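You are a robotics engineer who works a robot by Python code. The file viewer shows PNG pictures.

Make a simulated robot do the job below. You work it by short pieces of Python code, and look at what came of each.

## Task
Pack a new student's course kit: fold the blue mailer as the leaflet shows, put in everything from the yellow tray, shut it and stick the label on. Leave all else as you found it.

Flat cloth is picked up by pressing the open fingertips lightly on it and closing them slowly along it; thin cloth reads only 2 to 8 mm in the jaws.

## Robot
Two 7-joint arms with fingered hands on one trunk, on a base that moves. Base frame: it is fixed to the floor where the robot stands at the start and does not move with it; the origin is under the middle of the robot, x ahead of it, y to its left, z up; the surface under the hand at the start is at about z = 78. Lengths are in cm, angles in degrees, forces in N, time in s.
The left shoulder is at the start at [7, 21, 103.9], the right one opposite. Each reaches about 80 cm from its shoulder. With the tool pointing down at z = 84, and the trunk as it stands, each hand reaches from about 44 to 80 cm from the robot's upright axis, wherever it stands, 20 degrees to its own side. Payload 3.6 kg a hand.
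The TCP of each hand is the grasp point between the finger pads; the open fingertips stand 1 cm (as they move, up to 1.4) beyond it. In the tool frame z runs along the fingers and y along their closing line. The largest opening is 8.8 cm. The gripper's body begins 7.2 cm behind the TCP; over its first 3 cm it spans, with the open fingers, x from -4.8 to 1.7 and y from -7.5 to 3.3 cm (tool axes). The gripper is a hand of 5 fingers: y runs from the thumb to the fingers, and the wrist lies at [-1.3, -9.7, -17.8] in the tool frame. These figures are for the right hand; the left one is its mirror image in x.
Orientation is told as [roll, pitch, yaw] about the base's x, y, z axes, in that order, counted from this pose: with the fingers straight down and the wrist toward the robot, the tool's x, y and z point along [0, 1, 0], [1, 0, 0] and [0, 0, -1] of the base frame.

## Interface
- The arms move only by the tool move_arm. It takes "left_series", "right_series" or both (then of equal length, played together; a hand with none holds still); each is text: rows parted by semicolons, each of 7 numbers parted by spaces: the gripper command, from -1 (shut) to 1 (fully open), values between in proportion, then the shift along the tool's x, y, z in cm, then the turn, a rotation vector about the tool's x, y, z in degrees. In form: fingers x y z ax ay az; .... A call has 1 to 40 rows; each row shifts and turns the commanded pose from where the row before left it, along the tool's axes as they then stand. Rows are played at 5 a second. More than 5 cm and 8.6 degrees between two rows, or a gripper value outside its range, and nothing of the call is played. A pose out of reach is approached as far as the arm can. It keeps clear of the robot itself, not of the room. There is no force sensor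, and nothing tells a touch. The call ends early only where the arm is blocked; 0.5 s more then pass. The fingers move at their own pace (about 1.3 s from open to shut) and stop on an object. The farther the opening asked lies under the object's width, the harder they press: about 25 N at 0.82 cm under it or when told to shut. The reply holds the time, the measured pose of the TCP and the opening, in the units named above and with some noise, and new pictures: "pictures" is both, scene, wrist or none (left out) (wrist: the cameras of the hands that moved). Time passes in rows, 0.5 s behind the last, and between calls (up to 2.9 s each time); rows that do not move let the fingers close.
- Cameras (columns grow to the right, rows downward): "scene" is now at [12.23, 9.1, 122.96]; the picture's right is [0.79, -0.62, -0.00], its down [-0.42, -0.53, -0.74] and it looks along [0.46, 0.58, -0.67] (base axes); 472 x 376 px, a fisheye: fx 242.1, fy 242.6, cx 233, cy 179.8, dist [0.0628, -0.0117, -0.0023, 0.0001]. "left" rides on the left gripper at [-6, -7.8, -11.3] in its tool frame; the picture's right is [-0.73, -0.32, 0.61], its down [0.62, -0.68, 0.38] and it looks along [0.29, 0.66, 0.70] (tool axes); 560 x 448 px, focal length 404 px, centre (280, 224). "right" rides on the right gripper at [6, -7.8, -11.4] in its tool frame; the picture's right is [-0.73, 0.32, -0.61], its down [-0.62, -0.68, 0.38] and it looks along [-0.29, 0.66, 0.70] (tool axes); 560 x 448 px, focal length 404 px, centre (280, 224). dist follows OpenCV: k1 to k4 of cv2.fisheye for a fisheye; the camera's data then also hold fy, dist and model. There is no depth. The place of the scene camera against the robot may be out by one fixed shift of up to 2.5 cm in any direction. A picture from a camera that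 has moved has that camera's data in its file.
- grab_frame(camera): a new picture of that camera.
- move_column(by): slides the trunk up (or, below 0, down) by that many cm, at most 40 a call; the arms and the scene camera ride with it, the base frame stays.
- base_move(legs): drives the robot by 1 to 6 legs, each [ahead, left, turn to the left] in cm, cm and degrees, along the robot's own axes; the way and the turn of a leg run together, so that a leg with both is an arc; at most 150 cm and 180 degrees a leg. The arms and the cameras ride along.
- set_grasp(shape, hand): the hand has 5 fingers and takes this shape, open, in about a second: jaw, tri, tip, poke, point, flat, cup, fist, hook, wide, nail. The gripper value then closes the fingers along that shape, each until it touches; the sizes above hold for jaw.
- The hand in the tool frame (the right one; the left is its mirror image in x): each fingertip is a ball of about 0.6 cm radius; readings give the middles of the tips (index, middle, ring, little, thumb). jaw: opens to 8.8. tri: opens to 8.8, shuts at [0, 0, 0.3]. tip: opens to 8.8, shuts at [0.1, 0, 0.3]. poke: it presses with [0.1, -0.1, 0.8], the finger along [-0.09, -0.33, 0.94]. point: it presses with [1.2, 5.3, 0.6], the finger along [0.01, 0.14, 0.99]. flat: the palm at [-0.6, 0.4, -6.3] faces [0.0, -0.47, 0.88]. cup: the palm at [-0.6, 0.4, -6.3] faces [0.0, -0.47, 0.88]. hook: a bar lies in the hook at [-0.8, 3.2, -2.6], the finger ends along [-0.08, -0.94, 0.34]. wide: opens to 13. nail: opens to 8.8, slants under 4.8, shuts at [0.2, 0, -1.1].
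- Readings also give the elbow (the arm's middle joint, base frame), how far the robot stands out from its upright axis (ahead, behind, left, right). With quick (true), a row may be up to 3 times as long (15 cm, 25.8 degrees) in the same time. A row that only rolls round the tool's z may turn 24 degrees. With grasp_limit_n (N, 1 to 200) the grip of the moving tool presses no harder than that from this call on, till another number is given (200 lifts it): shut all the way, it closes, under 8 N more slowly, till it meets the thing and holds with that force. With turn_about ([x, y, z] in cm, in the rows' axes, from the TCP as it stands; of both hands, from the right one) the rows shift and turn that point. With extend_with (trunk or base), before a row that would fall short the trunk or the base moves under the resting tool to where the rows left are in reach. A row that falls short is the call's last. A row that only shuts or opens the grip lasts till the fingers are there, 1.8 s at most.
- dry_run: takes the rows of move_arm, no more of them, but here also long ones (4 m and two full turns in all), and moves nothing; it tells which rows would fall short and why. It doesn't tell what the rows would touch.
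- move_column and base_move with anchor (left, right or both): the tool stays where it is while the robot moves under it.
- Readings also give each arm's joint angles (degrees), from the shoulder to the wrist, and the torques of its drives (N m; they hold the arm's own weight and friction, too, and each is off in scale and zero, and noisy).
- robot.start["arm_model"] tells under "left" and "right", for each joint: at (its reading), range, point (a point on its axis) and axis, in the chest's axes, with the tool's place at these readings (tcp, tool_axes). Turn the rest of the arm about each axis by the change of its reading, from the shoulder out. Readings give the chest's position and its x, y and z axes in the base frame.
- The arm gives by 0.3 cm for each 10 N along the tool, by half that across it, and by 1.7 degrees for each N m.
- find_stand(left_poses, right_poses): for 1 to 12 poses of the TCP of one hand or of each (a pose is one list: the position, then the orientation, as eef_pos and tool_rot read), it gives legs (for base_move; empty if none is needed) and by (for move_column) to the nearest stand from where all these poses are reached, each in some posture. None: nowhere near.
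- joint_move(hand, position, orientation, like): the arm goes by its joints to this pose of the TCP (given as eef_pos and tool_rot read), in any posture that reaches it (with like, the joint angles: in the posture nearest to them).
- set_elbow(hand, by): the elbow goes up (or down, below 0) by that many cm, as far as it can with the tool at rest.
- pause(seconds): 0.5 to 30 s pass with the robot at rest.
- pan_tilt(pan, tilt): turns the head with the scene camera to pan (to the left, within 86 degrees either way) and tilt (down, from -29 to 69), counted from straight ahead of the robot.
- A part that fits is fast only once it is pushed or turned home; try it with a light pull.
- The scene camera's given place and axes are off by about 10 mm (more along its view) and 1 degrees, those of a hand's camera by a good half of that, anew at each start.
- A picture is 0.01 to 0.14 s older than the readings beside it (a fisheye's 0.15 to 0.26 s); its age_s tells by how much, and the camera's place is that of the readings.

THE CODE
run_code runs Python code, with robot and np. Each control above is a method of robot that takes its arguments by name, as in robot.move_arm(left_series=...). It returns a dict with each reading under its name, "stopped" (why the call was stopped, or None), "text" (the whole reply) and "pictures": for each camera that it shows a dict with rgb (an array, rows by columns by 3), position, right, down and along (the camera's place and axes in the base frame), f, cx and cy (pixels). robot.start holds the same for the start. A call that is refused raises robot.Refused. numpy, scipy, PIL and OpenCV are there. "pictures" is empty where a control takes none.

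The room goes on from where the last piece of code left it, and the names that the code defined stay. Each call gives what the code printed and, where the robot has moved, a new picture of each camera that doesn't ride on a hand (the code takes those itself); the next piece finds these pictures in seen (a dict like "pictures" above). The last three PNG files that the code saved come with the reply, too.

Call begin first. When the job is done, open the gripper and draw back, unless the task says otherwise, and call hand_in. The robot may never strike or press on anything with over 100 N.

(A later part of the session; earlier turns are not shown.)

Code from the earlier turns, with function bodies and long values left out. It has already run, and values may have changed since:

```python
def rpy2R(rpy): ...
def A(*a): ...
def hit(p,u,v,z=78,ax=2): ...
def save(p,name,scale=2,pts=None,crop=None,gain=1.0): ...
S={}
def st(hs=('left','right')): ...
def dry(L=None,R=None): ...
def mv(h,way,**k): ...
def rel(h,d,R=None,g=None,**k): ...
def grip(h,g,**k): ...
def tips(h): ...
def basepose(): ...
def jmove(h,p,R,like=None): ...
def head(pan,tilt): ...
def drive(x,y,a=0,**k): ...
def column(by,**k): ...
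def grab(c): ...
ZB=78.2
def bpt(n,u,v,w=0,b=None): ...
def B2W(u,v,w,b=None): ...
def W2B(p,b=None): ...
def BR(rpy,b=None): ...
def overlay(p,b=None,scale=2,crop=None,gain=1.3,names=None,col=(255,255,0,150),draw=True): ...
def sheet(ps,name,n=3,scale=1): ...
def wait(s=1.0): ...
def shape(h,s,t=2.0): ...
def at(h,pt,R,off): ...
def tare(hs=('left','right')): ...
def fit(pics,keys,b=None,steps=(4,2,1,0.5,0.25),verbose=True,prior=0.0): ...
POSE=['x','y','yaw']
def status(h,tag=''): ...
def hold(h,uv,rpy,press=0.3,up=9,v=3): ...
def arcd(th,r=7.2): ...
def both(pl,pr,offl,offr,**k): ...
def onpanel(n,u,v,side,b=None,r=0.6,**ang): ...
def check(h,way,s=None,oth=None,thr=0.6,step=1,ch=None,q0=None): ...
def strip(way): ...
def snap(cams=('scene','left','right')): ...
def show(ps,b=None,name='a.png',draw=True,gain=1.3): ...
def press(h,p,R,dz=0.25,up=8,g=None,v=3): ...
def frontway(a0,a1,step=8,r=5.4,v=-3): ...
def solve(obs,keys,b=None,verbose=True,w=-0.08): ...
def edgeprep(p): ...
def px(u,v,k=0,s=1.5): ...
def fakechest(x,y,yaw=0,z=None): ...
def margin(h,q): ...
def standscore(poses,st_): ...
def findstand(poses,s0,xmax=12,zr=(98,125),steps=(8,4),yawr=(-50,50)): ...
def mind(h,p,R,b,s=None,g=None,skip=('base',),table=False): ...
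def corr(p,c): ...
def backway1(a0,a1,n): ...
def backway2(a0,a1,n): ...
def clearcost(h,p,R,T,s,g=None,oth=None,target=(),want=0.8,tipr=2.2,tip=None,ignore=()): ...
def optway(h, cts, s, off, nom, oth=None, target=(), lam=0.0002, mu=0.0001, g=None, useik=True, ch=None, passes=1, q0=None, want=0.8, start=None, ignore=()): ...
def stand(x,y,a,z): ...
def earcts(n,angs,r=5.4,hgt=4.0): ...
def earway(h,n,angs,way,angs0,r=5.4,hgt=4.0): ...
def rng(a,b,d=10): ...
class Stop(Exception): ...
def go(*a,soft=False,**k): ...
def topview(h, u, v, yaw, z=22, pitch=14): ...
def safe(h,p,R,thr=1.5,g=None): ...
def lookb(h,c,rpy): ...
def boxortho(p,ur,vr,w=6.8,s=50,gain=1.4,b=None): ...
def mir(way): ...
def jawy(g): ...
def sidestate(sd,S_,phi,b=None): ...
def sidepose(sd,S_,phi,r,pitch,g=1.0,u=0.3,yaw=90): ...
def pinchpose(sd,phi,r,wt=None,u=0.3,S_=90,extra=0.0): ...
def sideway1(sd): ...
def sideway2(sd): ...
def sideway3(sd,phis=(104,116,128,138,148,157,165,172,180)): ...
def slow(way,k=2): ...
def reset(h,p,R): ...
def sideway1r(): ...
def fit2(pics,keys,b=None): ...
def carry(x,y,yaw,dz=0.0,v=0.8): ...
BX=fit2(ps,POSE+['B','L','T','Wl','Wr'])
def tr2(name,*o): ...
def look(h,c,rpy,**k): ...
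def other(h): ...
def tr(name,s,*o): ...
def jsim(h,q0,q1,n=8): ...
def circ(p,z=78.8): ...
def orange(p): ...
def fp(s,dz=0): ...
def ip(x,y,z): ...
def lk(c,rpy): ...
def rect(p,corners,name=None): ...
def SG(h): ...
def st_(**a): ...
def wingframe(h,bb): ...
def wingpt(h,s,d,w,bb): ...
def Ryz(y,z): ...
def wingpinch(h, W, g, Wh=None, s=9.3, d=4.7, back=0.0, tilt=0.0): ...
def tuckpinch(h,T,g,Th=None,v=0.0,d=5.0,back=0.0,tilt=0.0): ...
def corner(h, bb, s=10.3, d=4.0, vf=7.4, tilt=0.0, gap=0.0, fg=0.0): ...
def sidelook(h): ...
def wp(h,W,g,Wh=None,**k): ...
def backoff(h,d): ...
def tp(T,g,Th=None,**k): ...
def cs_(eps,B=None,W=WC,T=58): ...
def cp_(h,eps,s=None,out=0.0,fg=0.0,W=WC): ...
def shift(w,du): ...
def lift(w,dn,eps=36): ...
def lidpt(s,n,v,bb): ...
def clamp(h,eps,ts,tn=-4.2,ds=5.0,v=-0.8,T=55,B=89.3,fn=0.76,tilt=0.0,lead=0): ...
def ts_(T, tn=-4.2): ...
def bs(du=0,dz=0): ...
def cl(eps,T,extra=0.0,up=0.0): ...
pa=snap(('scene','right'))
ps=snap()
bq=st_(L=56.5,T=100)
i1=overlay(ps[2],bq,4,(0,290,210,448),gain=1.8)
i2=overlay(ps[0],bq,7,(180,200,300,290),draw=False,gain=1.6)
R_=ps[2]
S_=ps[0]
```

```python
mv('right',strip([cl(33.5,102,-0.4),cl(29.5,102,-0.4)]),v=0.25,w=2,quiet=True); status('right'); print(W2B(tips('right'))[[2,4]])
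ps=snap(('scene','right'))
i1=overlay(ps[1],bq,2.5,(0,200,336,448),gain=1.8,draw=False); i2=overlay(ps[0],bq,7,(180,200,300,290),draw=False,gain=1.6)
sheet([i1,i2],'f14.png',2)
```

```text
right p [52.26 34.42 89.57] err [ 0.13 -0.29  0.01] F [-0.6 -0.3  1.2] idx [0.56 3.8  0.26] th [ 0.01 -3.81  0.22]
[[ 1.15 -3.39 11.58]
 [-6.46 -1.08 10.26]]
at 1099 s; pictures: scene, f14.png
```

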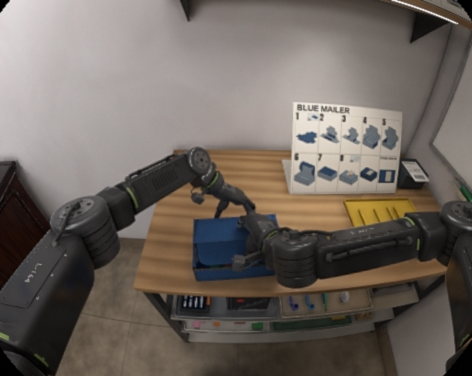

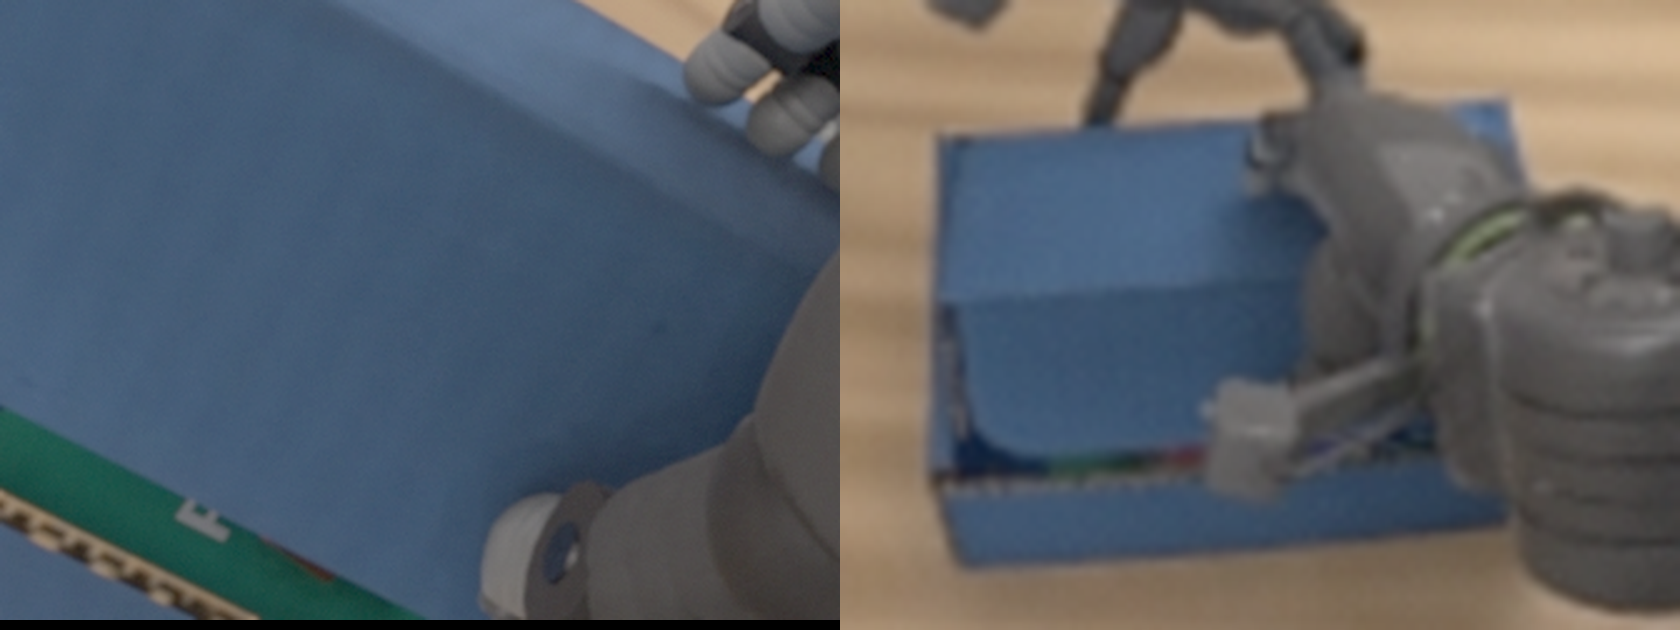

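```python
mv('right',strip([cl(25,102,-0.4),cl(21.5,102,-0.35)]),v=0.25,w=2,quiet=True); status('right'); print(W2B(tips('right'))[[2,4]])
ps=snap(('scene','right'))
i1=overlay(ps[1],bq,2.5,(0,200,336,448),gain=1.8,draw=False); i2=overlay(ps[0],bq,7,(180,200,300,290),draw=False,gain=1.6)
sheet([i1,i2],'f15.png',2); st(['right'])
```

```text
right p [51.78 34.39 88.11] err [ 0.17 -0.27 -0.02] F [ 2.2  3.4 -0.6] idx [0.56 3.8  0.26] th [ 0.05 -3.9   0.2 ]
[[ 0.61 -3.36 10.67]
 [-6.84 -1.04  8.3 ]]
right p [51.78 34.39 88.11] rpy [ 16.  -21.8   5.8] w 6.15  err [ 0.17 -0.27 -0.02] 0.2deg q [  71   37 -104  127   -1  -72  109] elb [ 37.  -2. 107.]
at 1103 s; pictures: scene, f15.png
```

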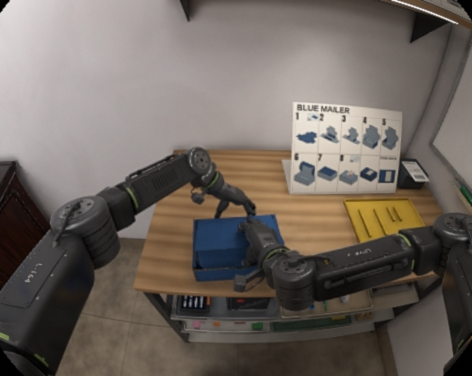

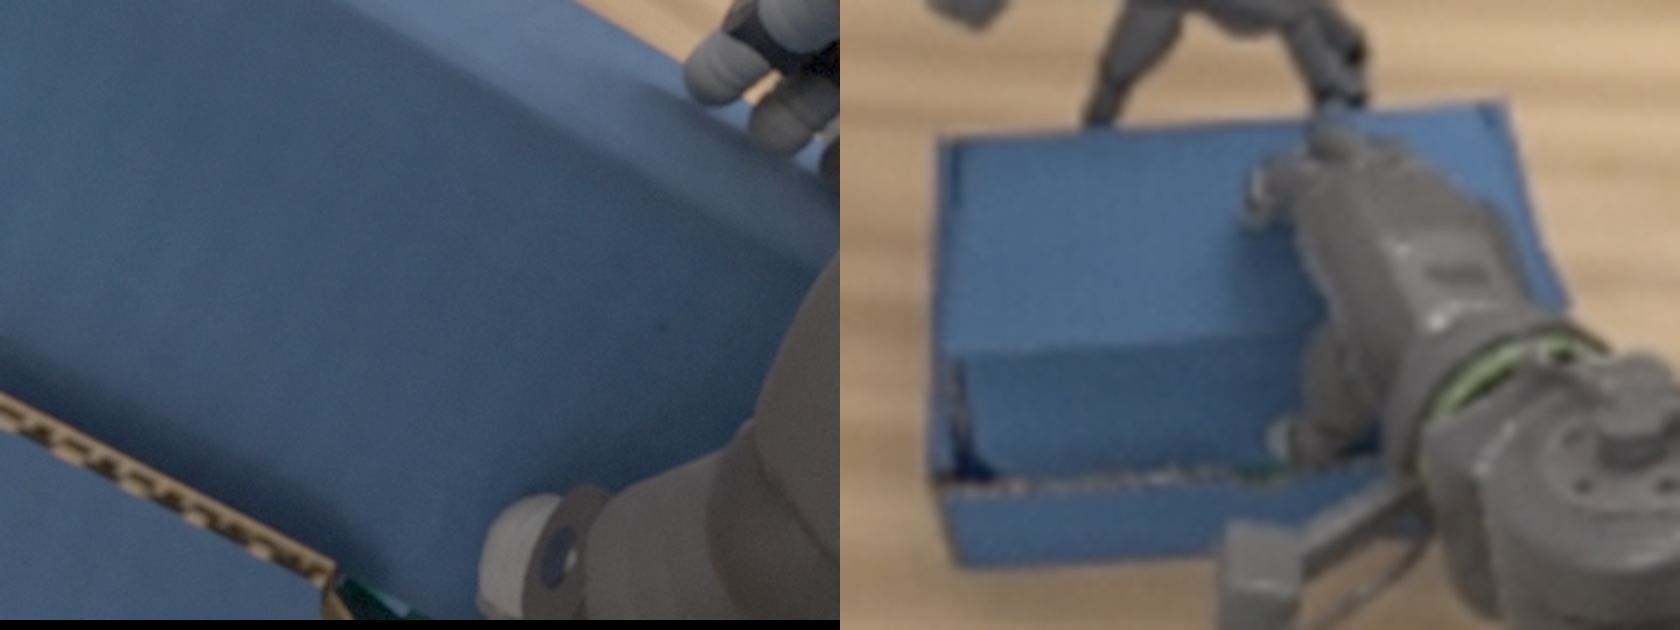

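```python
hb=dict(BX); hb.update(B=90); hb['x']+=0.3
def fpress(eps,s,pitch=-8,g=0.9,v=-2.6,dn=0):
    bb=dict(hb); bb['L']=90-eps; R=BR((16,pitch,0))
    return (at('right',lidpt(s,0.76+dn,v,bb),R,A(-2.3,jawy(g),0.0)),R,g,bb)
print(W2B(tips('right'))[2],W2B(lidpt(7.6,0.76,-3.3,dict(hb,L=90-22))))
pw=[fpress(22,7.8,-14,0.7,-3.3),fpress(21,8.2,-8,0.9,-3.2),fpress(18,10.5),fpress(13,11),fpress(8,11)]
check('right',pw,'jaw',other('right'),thr=0.7)
r=dry(R=strip(pw+[fpress(-1,11)]))
if 'every row' in r['text']:
    mv('right',strip(pw[:2]),v=0.3,w=2.5,quiet=True); status('right'); pa=snap(('scene','right'))
    mv('right',strip(pw[2:]),v=0.3,w=2.5,quiet=True); status('right'); ps=snap(('scene','right'))
    sheet([overlay(pa[1],bq,1.5,gain=1.6,draw=False),overlay(pa[0],bq,7,(180,200,300,296),draw=False,gain=1.5),overlay(ps[1],bq,1.5,gain=1.6,draw=False),overlay(ps[0],bq,7,(180,200,300,296),draw=False,gain=1.5)],'f16.png',2)
```

```text
[ 0.61 -3.36 10.67] [ 0.69 -3.33 10.82]
0 [51.2 34.3 88.7] ik 0.0 0.0 [ 64  38 -91 126  11 -72  98] {'L': 'ring -0.0', 'T': 'thumb -0.6'}
1 [50.3 34.4 89.1] ik 0.0 0.0 [ 71  38 -95 127  22 -72 100] {'L': 'ring -0.0', 'T': 'thumb -0.5'}
2 [47.9 34.7 89.4] ik 0.0 0.0 [  74   37 -100  131   21  -75  106] {'L': 'ring -0.0'}
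3 [47.1 34.6 88.6] ik 0.0 0.0 [  73   37 -100  132   18  -76  106] {'L': 'ring -0.0'}
4 [46.9 34.6 87.7] ik 0.0 0.0 [ 69  37 -98 131  16 -76 105] {'L': 'ring -0.0'}
every row is in reach
right fingertips at the last pose, as now bent (base frame): [[34.4, 51.1, 86.3], [35.1, 49.9, 85.9], [35.8, 48.7, 85.8], [36.4, 47.3, 86.6], [27.8, 47.2, 85.1]]
 right p [50.41 34.18 88.99] err [ 0.1  -0.18 -0.09] F [ 1.6  0.1 -1.1] idx [0.49 4.67 0.31] th [ 0.03 -4.8   0.19]
 right p [46.94 34.48 87.63] err [ 0.08 -0.14 -0.09] F [4.4 4.4 1. ] idx [0.49 4.67 0.31] th [ 0.03 -4.8   0.19]
at 1113 s; pictures: scene, f16.png
```

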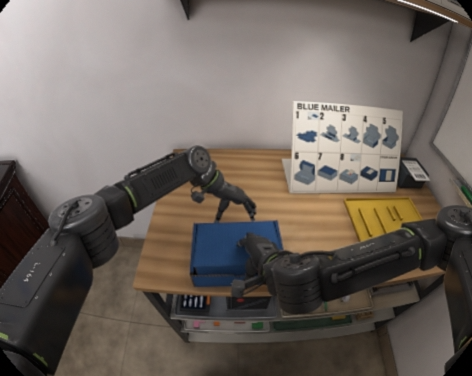

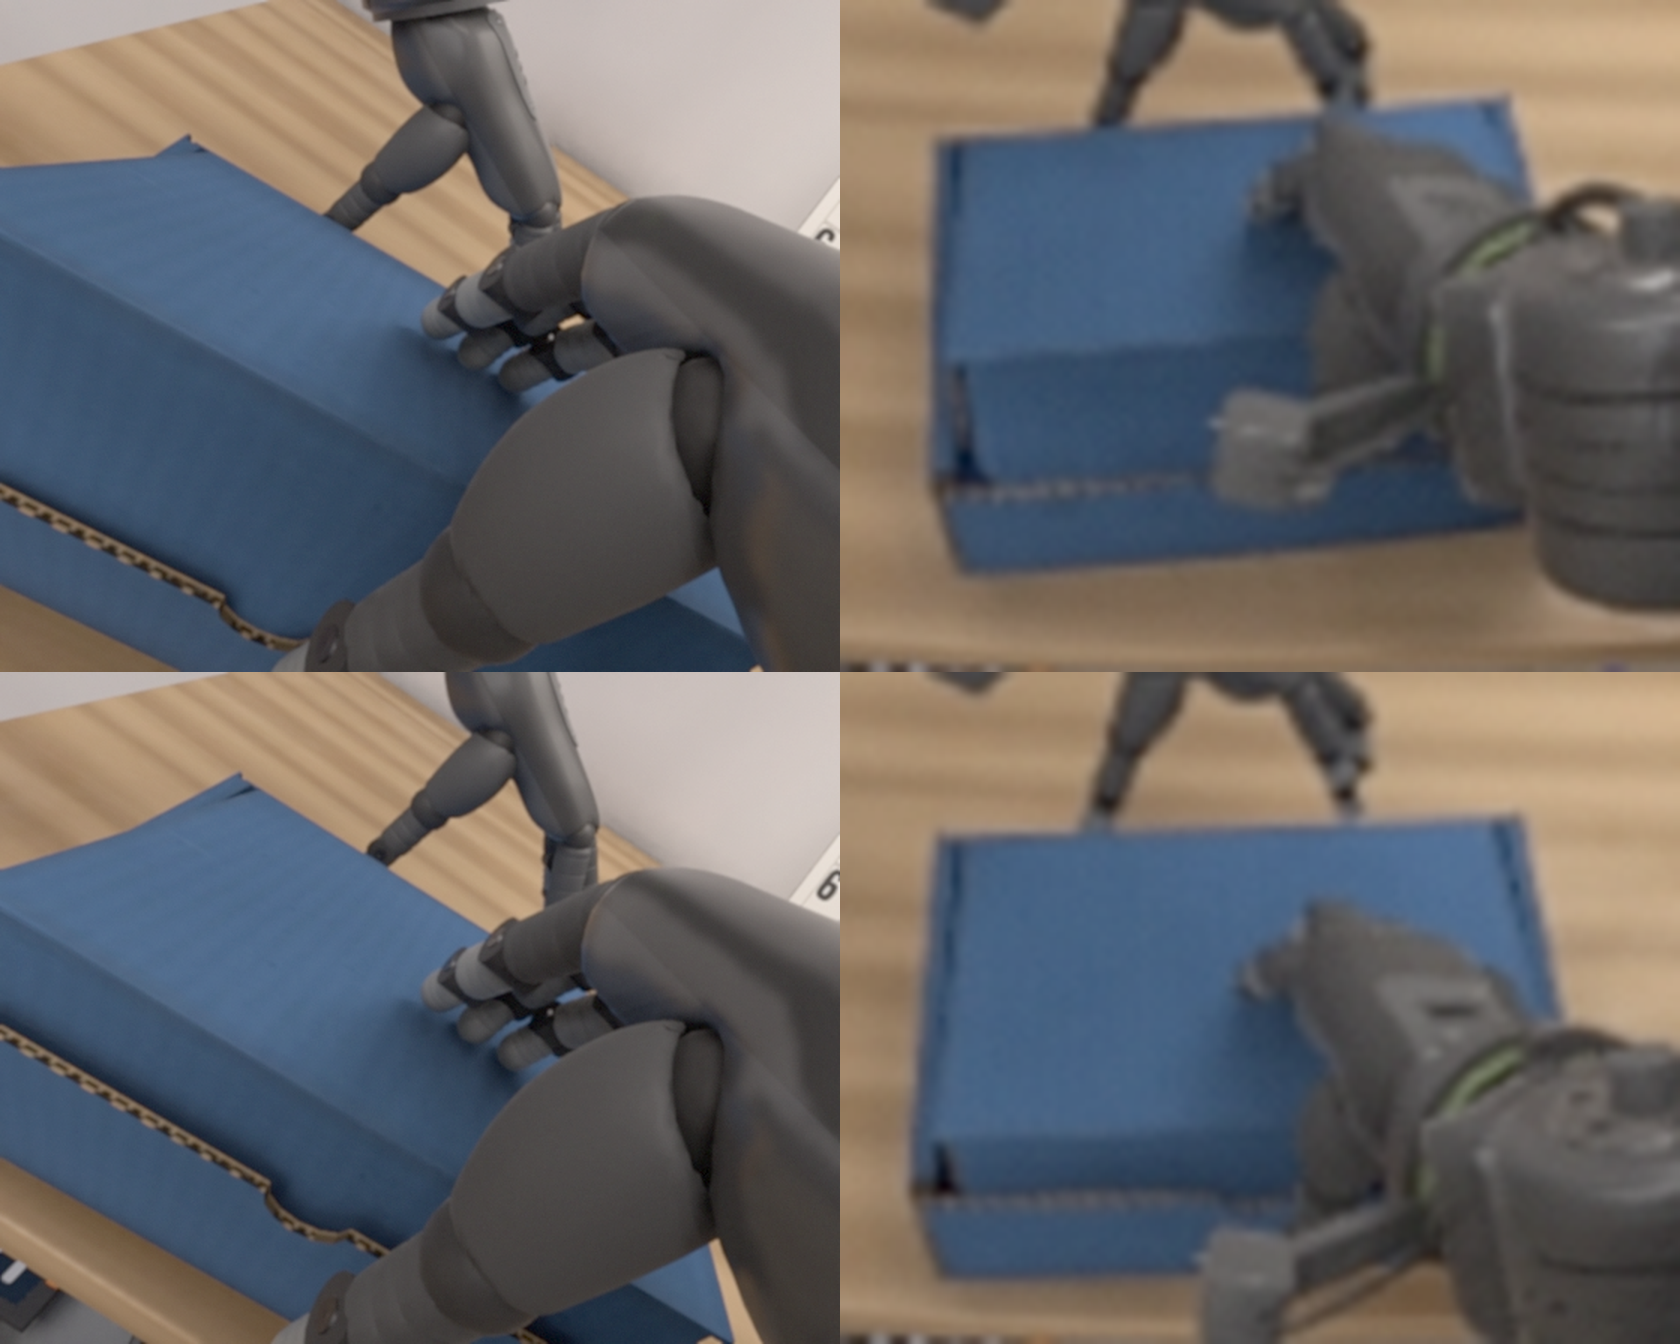

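```python
tare(['right']); print(W2B(tips('right'))[[1,2]])
for dz in (-0.8,-0.5,-0.25,-0.2):
    rel('right',(0,0,dz),v=0.25,quiet=True); status('right'); print(W2B(tips('right'))[[1,2],2])
ps=snap(('scene','right'))
sheet([overlay(ps[1],bq,1.5,gain=1.6,draw=False),overlay(ps[0],bq,7,(180,200,300,296),draw=False,gain=1.5)],'f17.png',2)
```

```text
[[-3.32 -1.33  9.6 ]
 [-3.41 -2.83  9.46]]
 right p [46.88 34.49 86.79] err [ 0.02 -0.13 -0.13] F [ 0.2  0.3 -0.8] idx [0.49 4.67 0.31] th [ 0.03 -4.8   0.19]
[8.73 8.69]
 right p [46.86 34.43 86.27] err [ 0.   -0.18 -0.15] F [ 0.1  0.2 -1.8] idx [0.49 4.67 0.31] th [ 0.03 -4.8   0.19]
[8.2  8.16]
 right p [46.78 34.5  86.04] err [-0.08 -0.12 -0.13] F [-1.8 -1.7  0.1] idx [0.49 4.67 0.31] th [ 0.03 -4.8   0.19]
[7.98 7.94]
 right p [46.95 34.39 85.96] err [ 0.09 -0.23 -0.01] F [-2.5 -0.6  2.1] idx [0.49 4.67 0.31] th [ 0.03 -4.8   0.19]
[7.85 7.86]
at 1117 s; pictures: scene, f17.png
```

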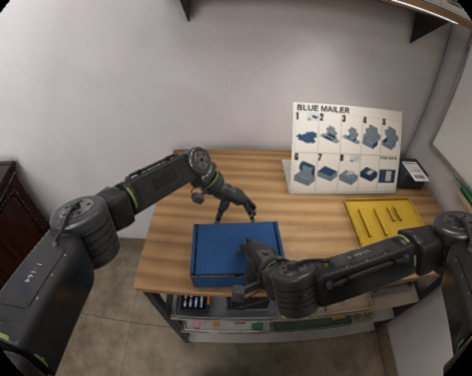

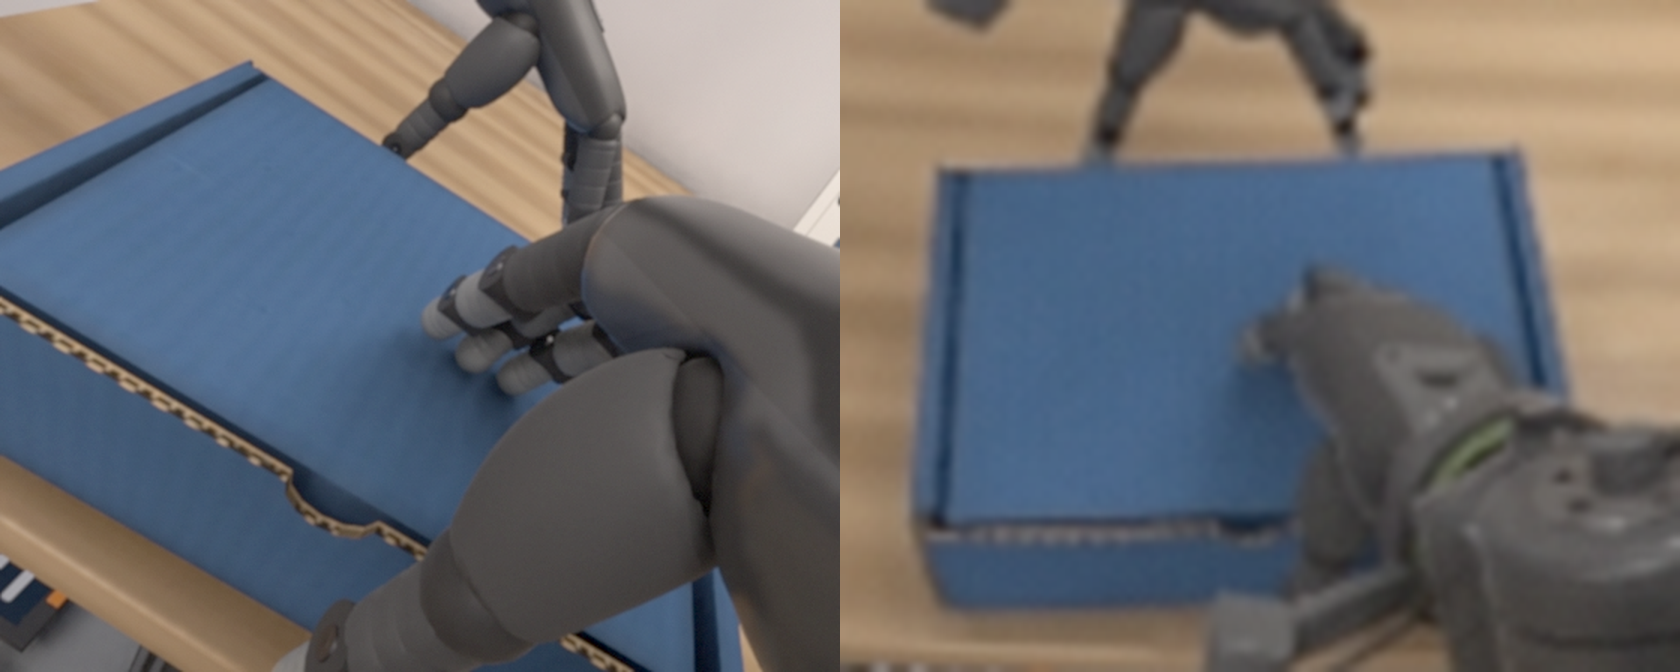

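```python
mv('left',[bs(1.5),bs(2,7),(B2W(6,13,14),BR((-10,-10,-80))),(B2W(0,19,8),BR((0,-40,-75)),0.0)],v=2)
rel('right',(0,0,-0.2),v=0.2,quiet=True); status('right'); wait(1.0); pa=snap()
rel('right',(0,0,1.5),v=0.25,quiet=True); rel('right',(0,0,3),v=1,quiet=True); wait(2.0); ps=snap()
sheet([overlay(p,bq,1.5,gain=1.6,draw=False) for p in (pa[1],pa[2],ps[1],ps[2])],'f18.png',2)
```

```text
left p [52.96 54.63 86.13] rpy [  0.2 -39.8 -69. ] w 4.31  err [-0.08 -0.12 -0.07] 0.5deg q [ 32  60 -53  92 150 -43 -98] elb [ 21.  82. 102.]
 right p [46.94 34.49 85.85] err [ 0.08 -0.13  0.08] F [-2.8 -3.9  5.1] idx [0.49 4.67 0.31] th [ 0.03 -4.8   0.19]
at 1128 s; pictures: scene, f18.png
```

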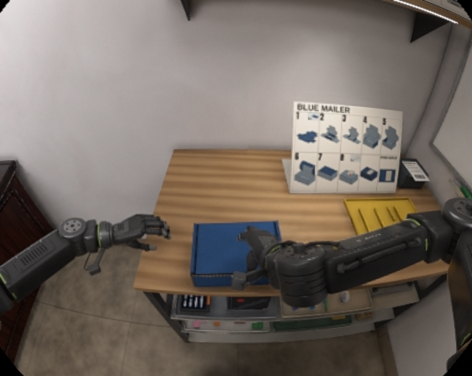

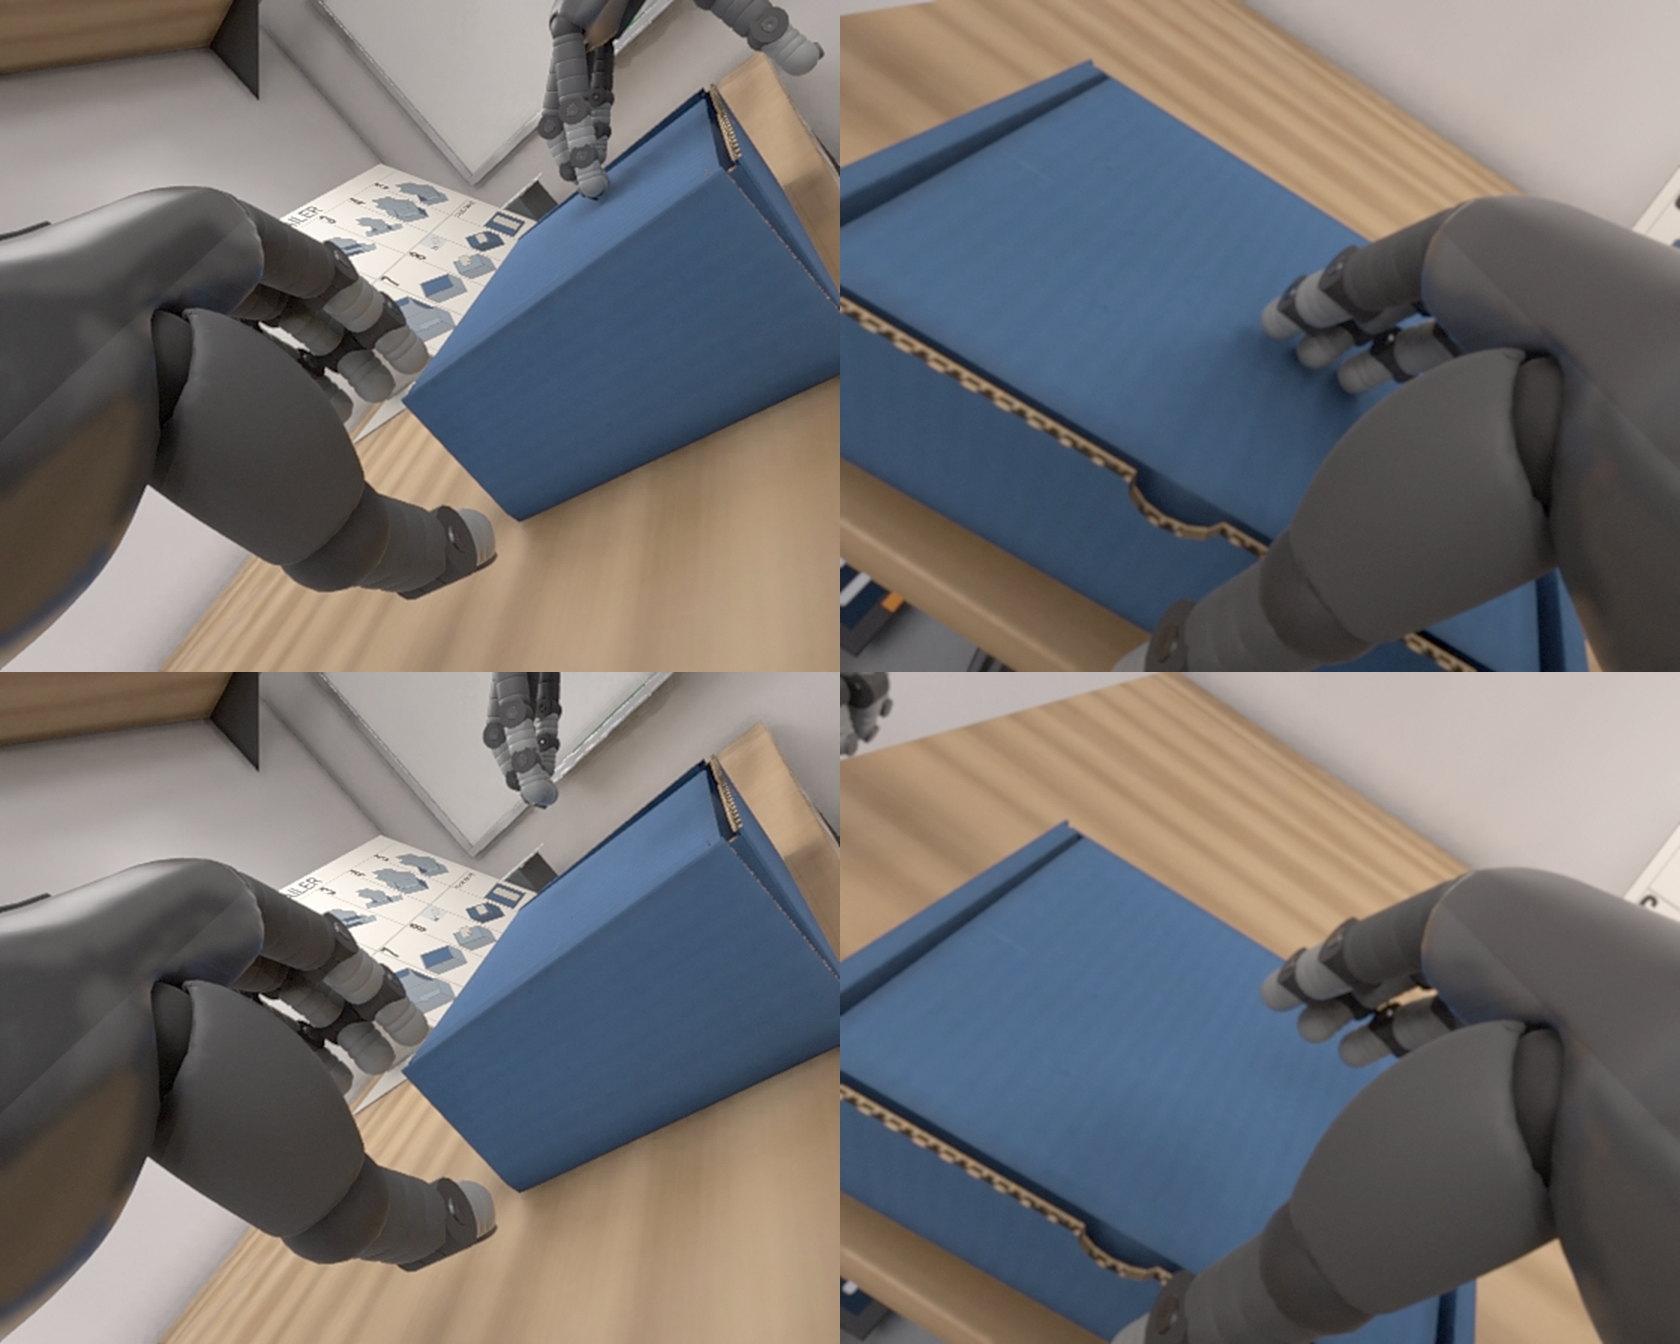

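```python
mv('right',[(B2W(-6,-8,15),BR((12,-10,20))),(B2W(-2,-19,12),BR((0,-25,70)),0.0)],v=2); wait(0.5)
pa=snap(); wait(20); ps=snap()
b=dict(BX); b.update(x=53.7,y=35.7,yaw=2.5,B=91,L=89.5,T=90,F=87)
b=fit(ps,POSE,b,steps=(2,1,0.5,0.25)); BX.update(b)
sheet([overlay(pa[1],b,1.5,gain=1.6,draw=False),overlay(pa[2],b,1.5,gain=1.6,draw=False),overlay(ps[1],b,1.5,gain=1.6,draw=False),overlay(ps[2],b,1.5,gain=1.6,draw=False)],'g1.png',2)
show(ps,b,'g2.png')
```

```text
right p [54.98 16.48 90.18] rpy [ -0.1 -25.1  75.8] w 4.41  err [ 0.13 -0.26 -0.02] 0.1deg q [ 105   59 -137   97    4   36   69] elb [ 31. -11. 118.]
fit 4488 {'x': 53.2, 'y': 36.01, 'yaw': 3.9, 'z': 78.2, 'F': 87.0, 'B': 91.0, 'L': 89.5, 'T': 90.0, 'Fl': 90.5, 'Bl': 89.0, 'Wl': 89.0, 'Sl': 90.0, 'Pl': 90.0, 'Il': 90.0, 'Fr': 90.0, 'Br': 91.0, 'Wr': 89.0, 'Sr': 90.0, 'Pr': 90.0, 'Ir': 90.0}
at 1153 s; pictures: scene, g1.png, g2.png
```

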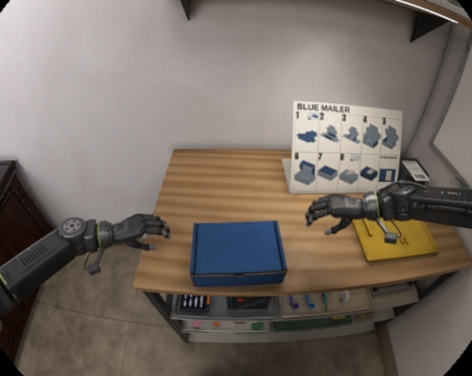

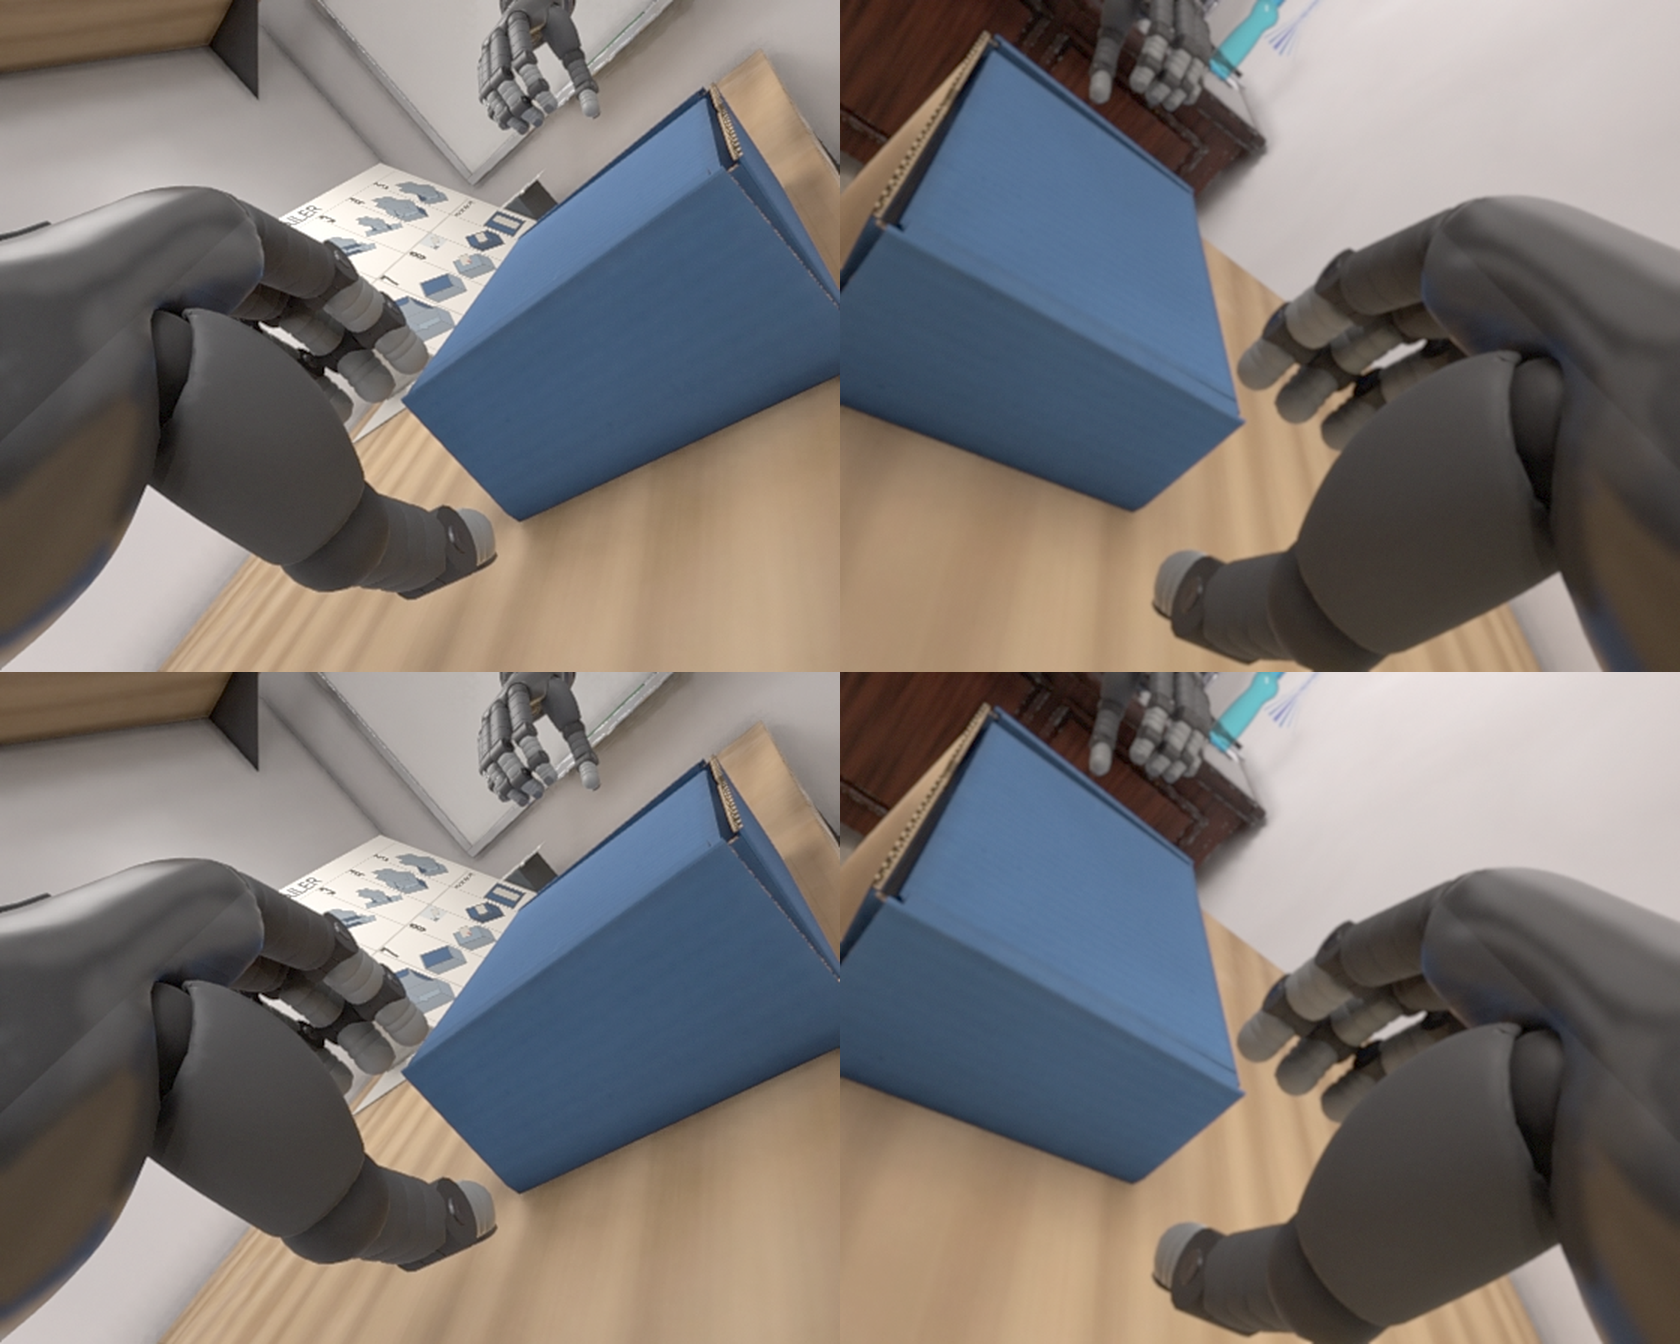

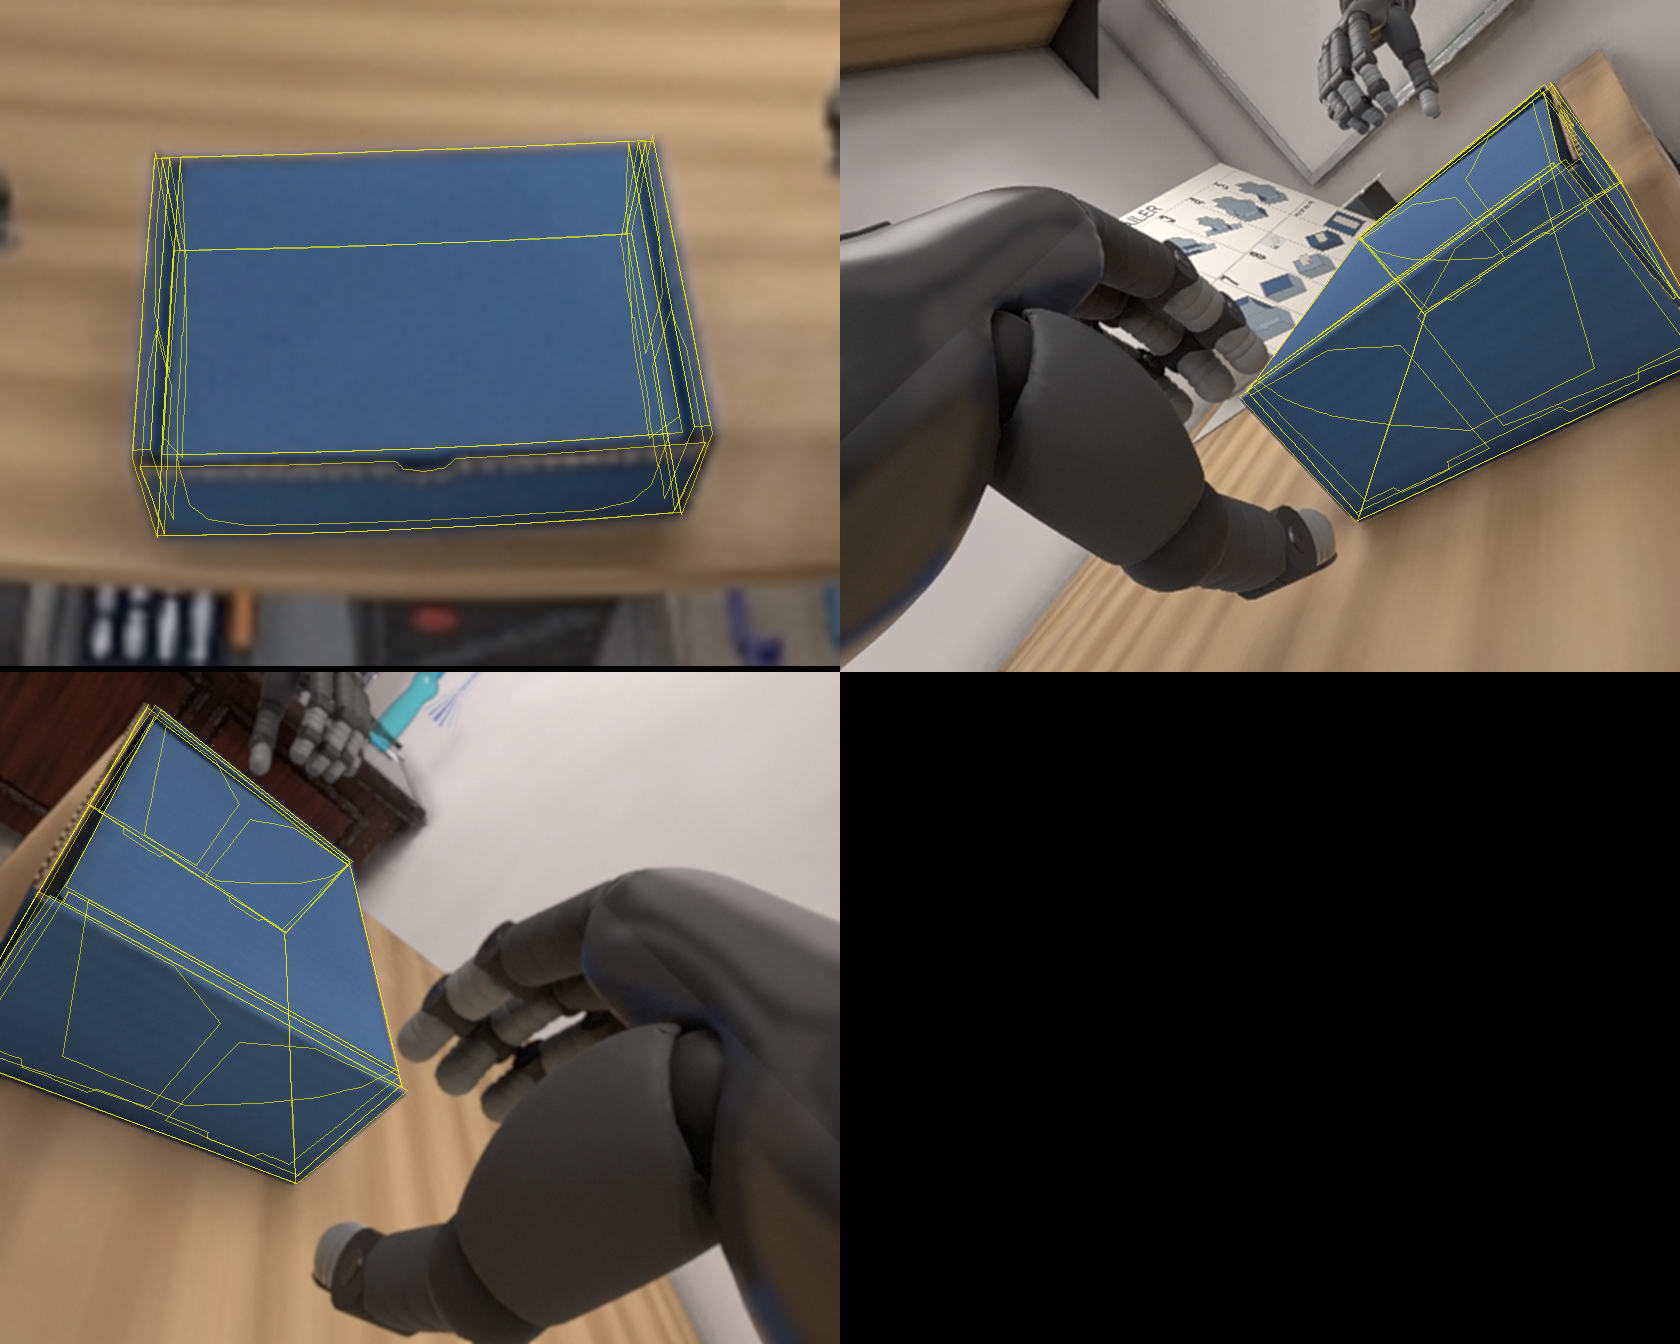

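```python
wl=[(B2W(-1,22,17),BR((0,-25,-60))),(B2W(0,18,22),BR((0,-15,-30)))]
wr=[(B2W(-1,-22,17),BR((0,-20,55))),(B2W(0,-18,22),BR((0,-15,30)))]
r=dry(L=wl,R=wr)
go(L=wl,R=wr,v=2.5,soft=True)
drive(-18,26,0); column(118-S['chest position'][2])
grip('right',-0.8,quiet=True)
bp=basepose()
jmove('right',A(bp[0]+4.5,bp[1]-27.8,55.4),rpy2R((-8,29.3,5)),like=[-52,12,-1,100,0,-40,2])
print(S['stands out']); st(['left'])
```

```text
right hand would fall short: row 2 (row 2: joint 6, 7 at its end (1 is at the shoulder); short by 2.1 cm and 8.0 degrees; another posture of the arm reaches the last pose; with extend_with the robot looks for a place from which the rows are in reach)
left fingertips at the last pose, as now bent (base frame): [[32.0, 68.2, 100.6], [32.1, 69.6, 100.6], [32.1, 71.0, 100.9], [32.2, 72.3, 101.9], [26.6, 69.1, 99.2]]
right fingertips at the last pose, as now bent (base frame): [[45.6, 38.7, 100.5], [46.7, 37.9, 100.5], [47.8, 37.0, 100.8], [48.7, 36.3, 101.9], [42.8, 34.0, 99.1]]
NOTE: ['right hand out of reach, approached as far as the arm can: row 8 (row 8: joint 6, 7 at its end (1 is at the shoulder); short by 0.7 cm and 3.0 degrees)']
STOPPED: None
left p [51.79 54.55 99.11] rpy [ -0.3 -16.9 -32. ] w 4.32  err [-0.2   0.58 -1.09] 6.2deg q [ 59  73 -61 131  58 -45  31] elb [ 20.  85. 111.]
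right p [54.21 16.53 98.55] rpy [  0.1 -17.   41.2] w 4.39  err [-0.19 -1.52 -1.65] 7.6deg q [  20   36   -2  124 -120   81  173] elb [24. -3. 94.]
base [-18.08  25.84   0.1 ] None
chest [-25.64, 18.14, 117.84] None
right p [-13.45  -2.02  55.53] rpy [-8.2 29.4  4.8] w 0.91  err [0. 0. 0.] 0.0deg q [-53  13  -1 100  -1 -40   3] elb [-33.  -2.  97.]
[52.8, 26.7, 56.7, 33.6]
left p [ 29.84  44.69 101.12] rpy [ -0.2 -16.9 -33.6] w 4.32  err [-0.05  0.21  0.11] 0.1deg q [ 59  73 -61 131  58 -45  31] elb [ -1.  76. 113.]
at 1167 s; pictures: scene
```

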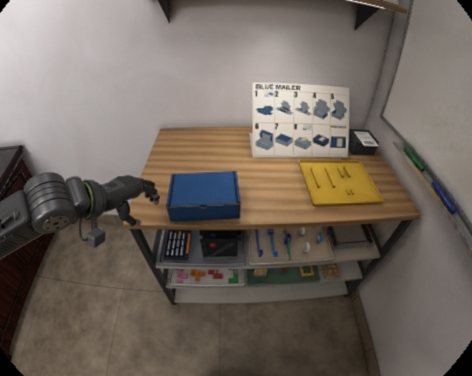

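```python
drive(12,1.8,-25); st(['left'])
shape('left','tip',0.5); s1=head(-3,45)
h='left'
v1=(A(70,-22,97),rpy2R((0,-10,-35))); v2=(A(72,-25,90),rpy2R((0,-35,-30)))
r=dry(L=[v1,v2])
if 'every row' in r['text']:
    mv(h,v1); wait(0.5); K1=grab('left'); mv(h,v2); wait(0.5); K2=grab('left')
    save(K1,'k1.png',2,gain=1.2); save(K2,'k2.png',2,gain=1.2); save(s1,'k0.png',8,crop=(190,90,320,200),gain=1.3)
```

```text
base [ 12.13   2.33 -24.6 ] None
left p [ 63.6   -1.18 101.02] rpy [ -0.2 -16.9 -58.4] w 4.32  err [0. 0. 0.] 0.0deg q [ 59  73 -61 131  58 -45  31] elb [ 49.  40. 113.]
every row is in reach
left fingertips at the last pose, as now bent (base frame): [[80.1, 1.8, 92.6], [73.8, 3.5, 93.0], [73.3, 5.0, 93.5], [73.1, 6.0, 93.9], [72.1, 3.0, 87.1]]
left p [ 69.79 -22.05  96.91] rpy [  0.2 -10.1 -35. ] w 8.55  err [-0.21 -0.05 -0.09] 0.2deg q [ 68  22 -69  91  31 -74  55] elb [ 57.  14. 107.]
left p [ 71.96 -24.83  89.93] rpy [  0.4 -34.7 -30.4] w 8.56  err [-0.04  0.17 -0.07] 0.5deg q [ 54  18 -75  85 -13 -59  79] elb [ 53.  14. 101.]
at 1177 s; pictures: scene, k1.png, k2.png, k0.png
```

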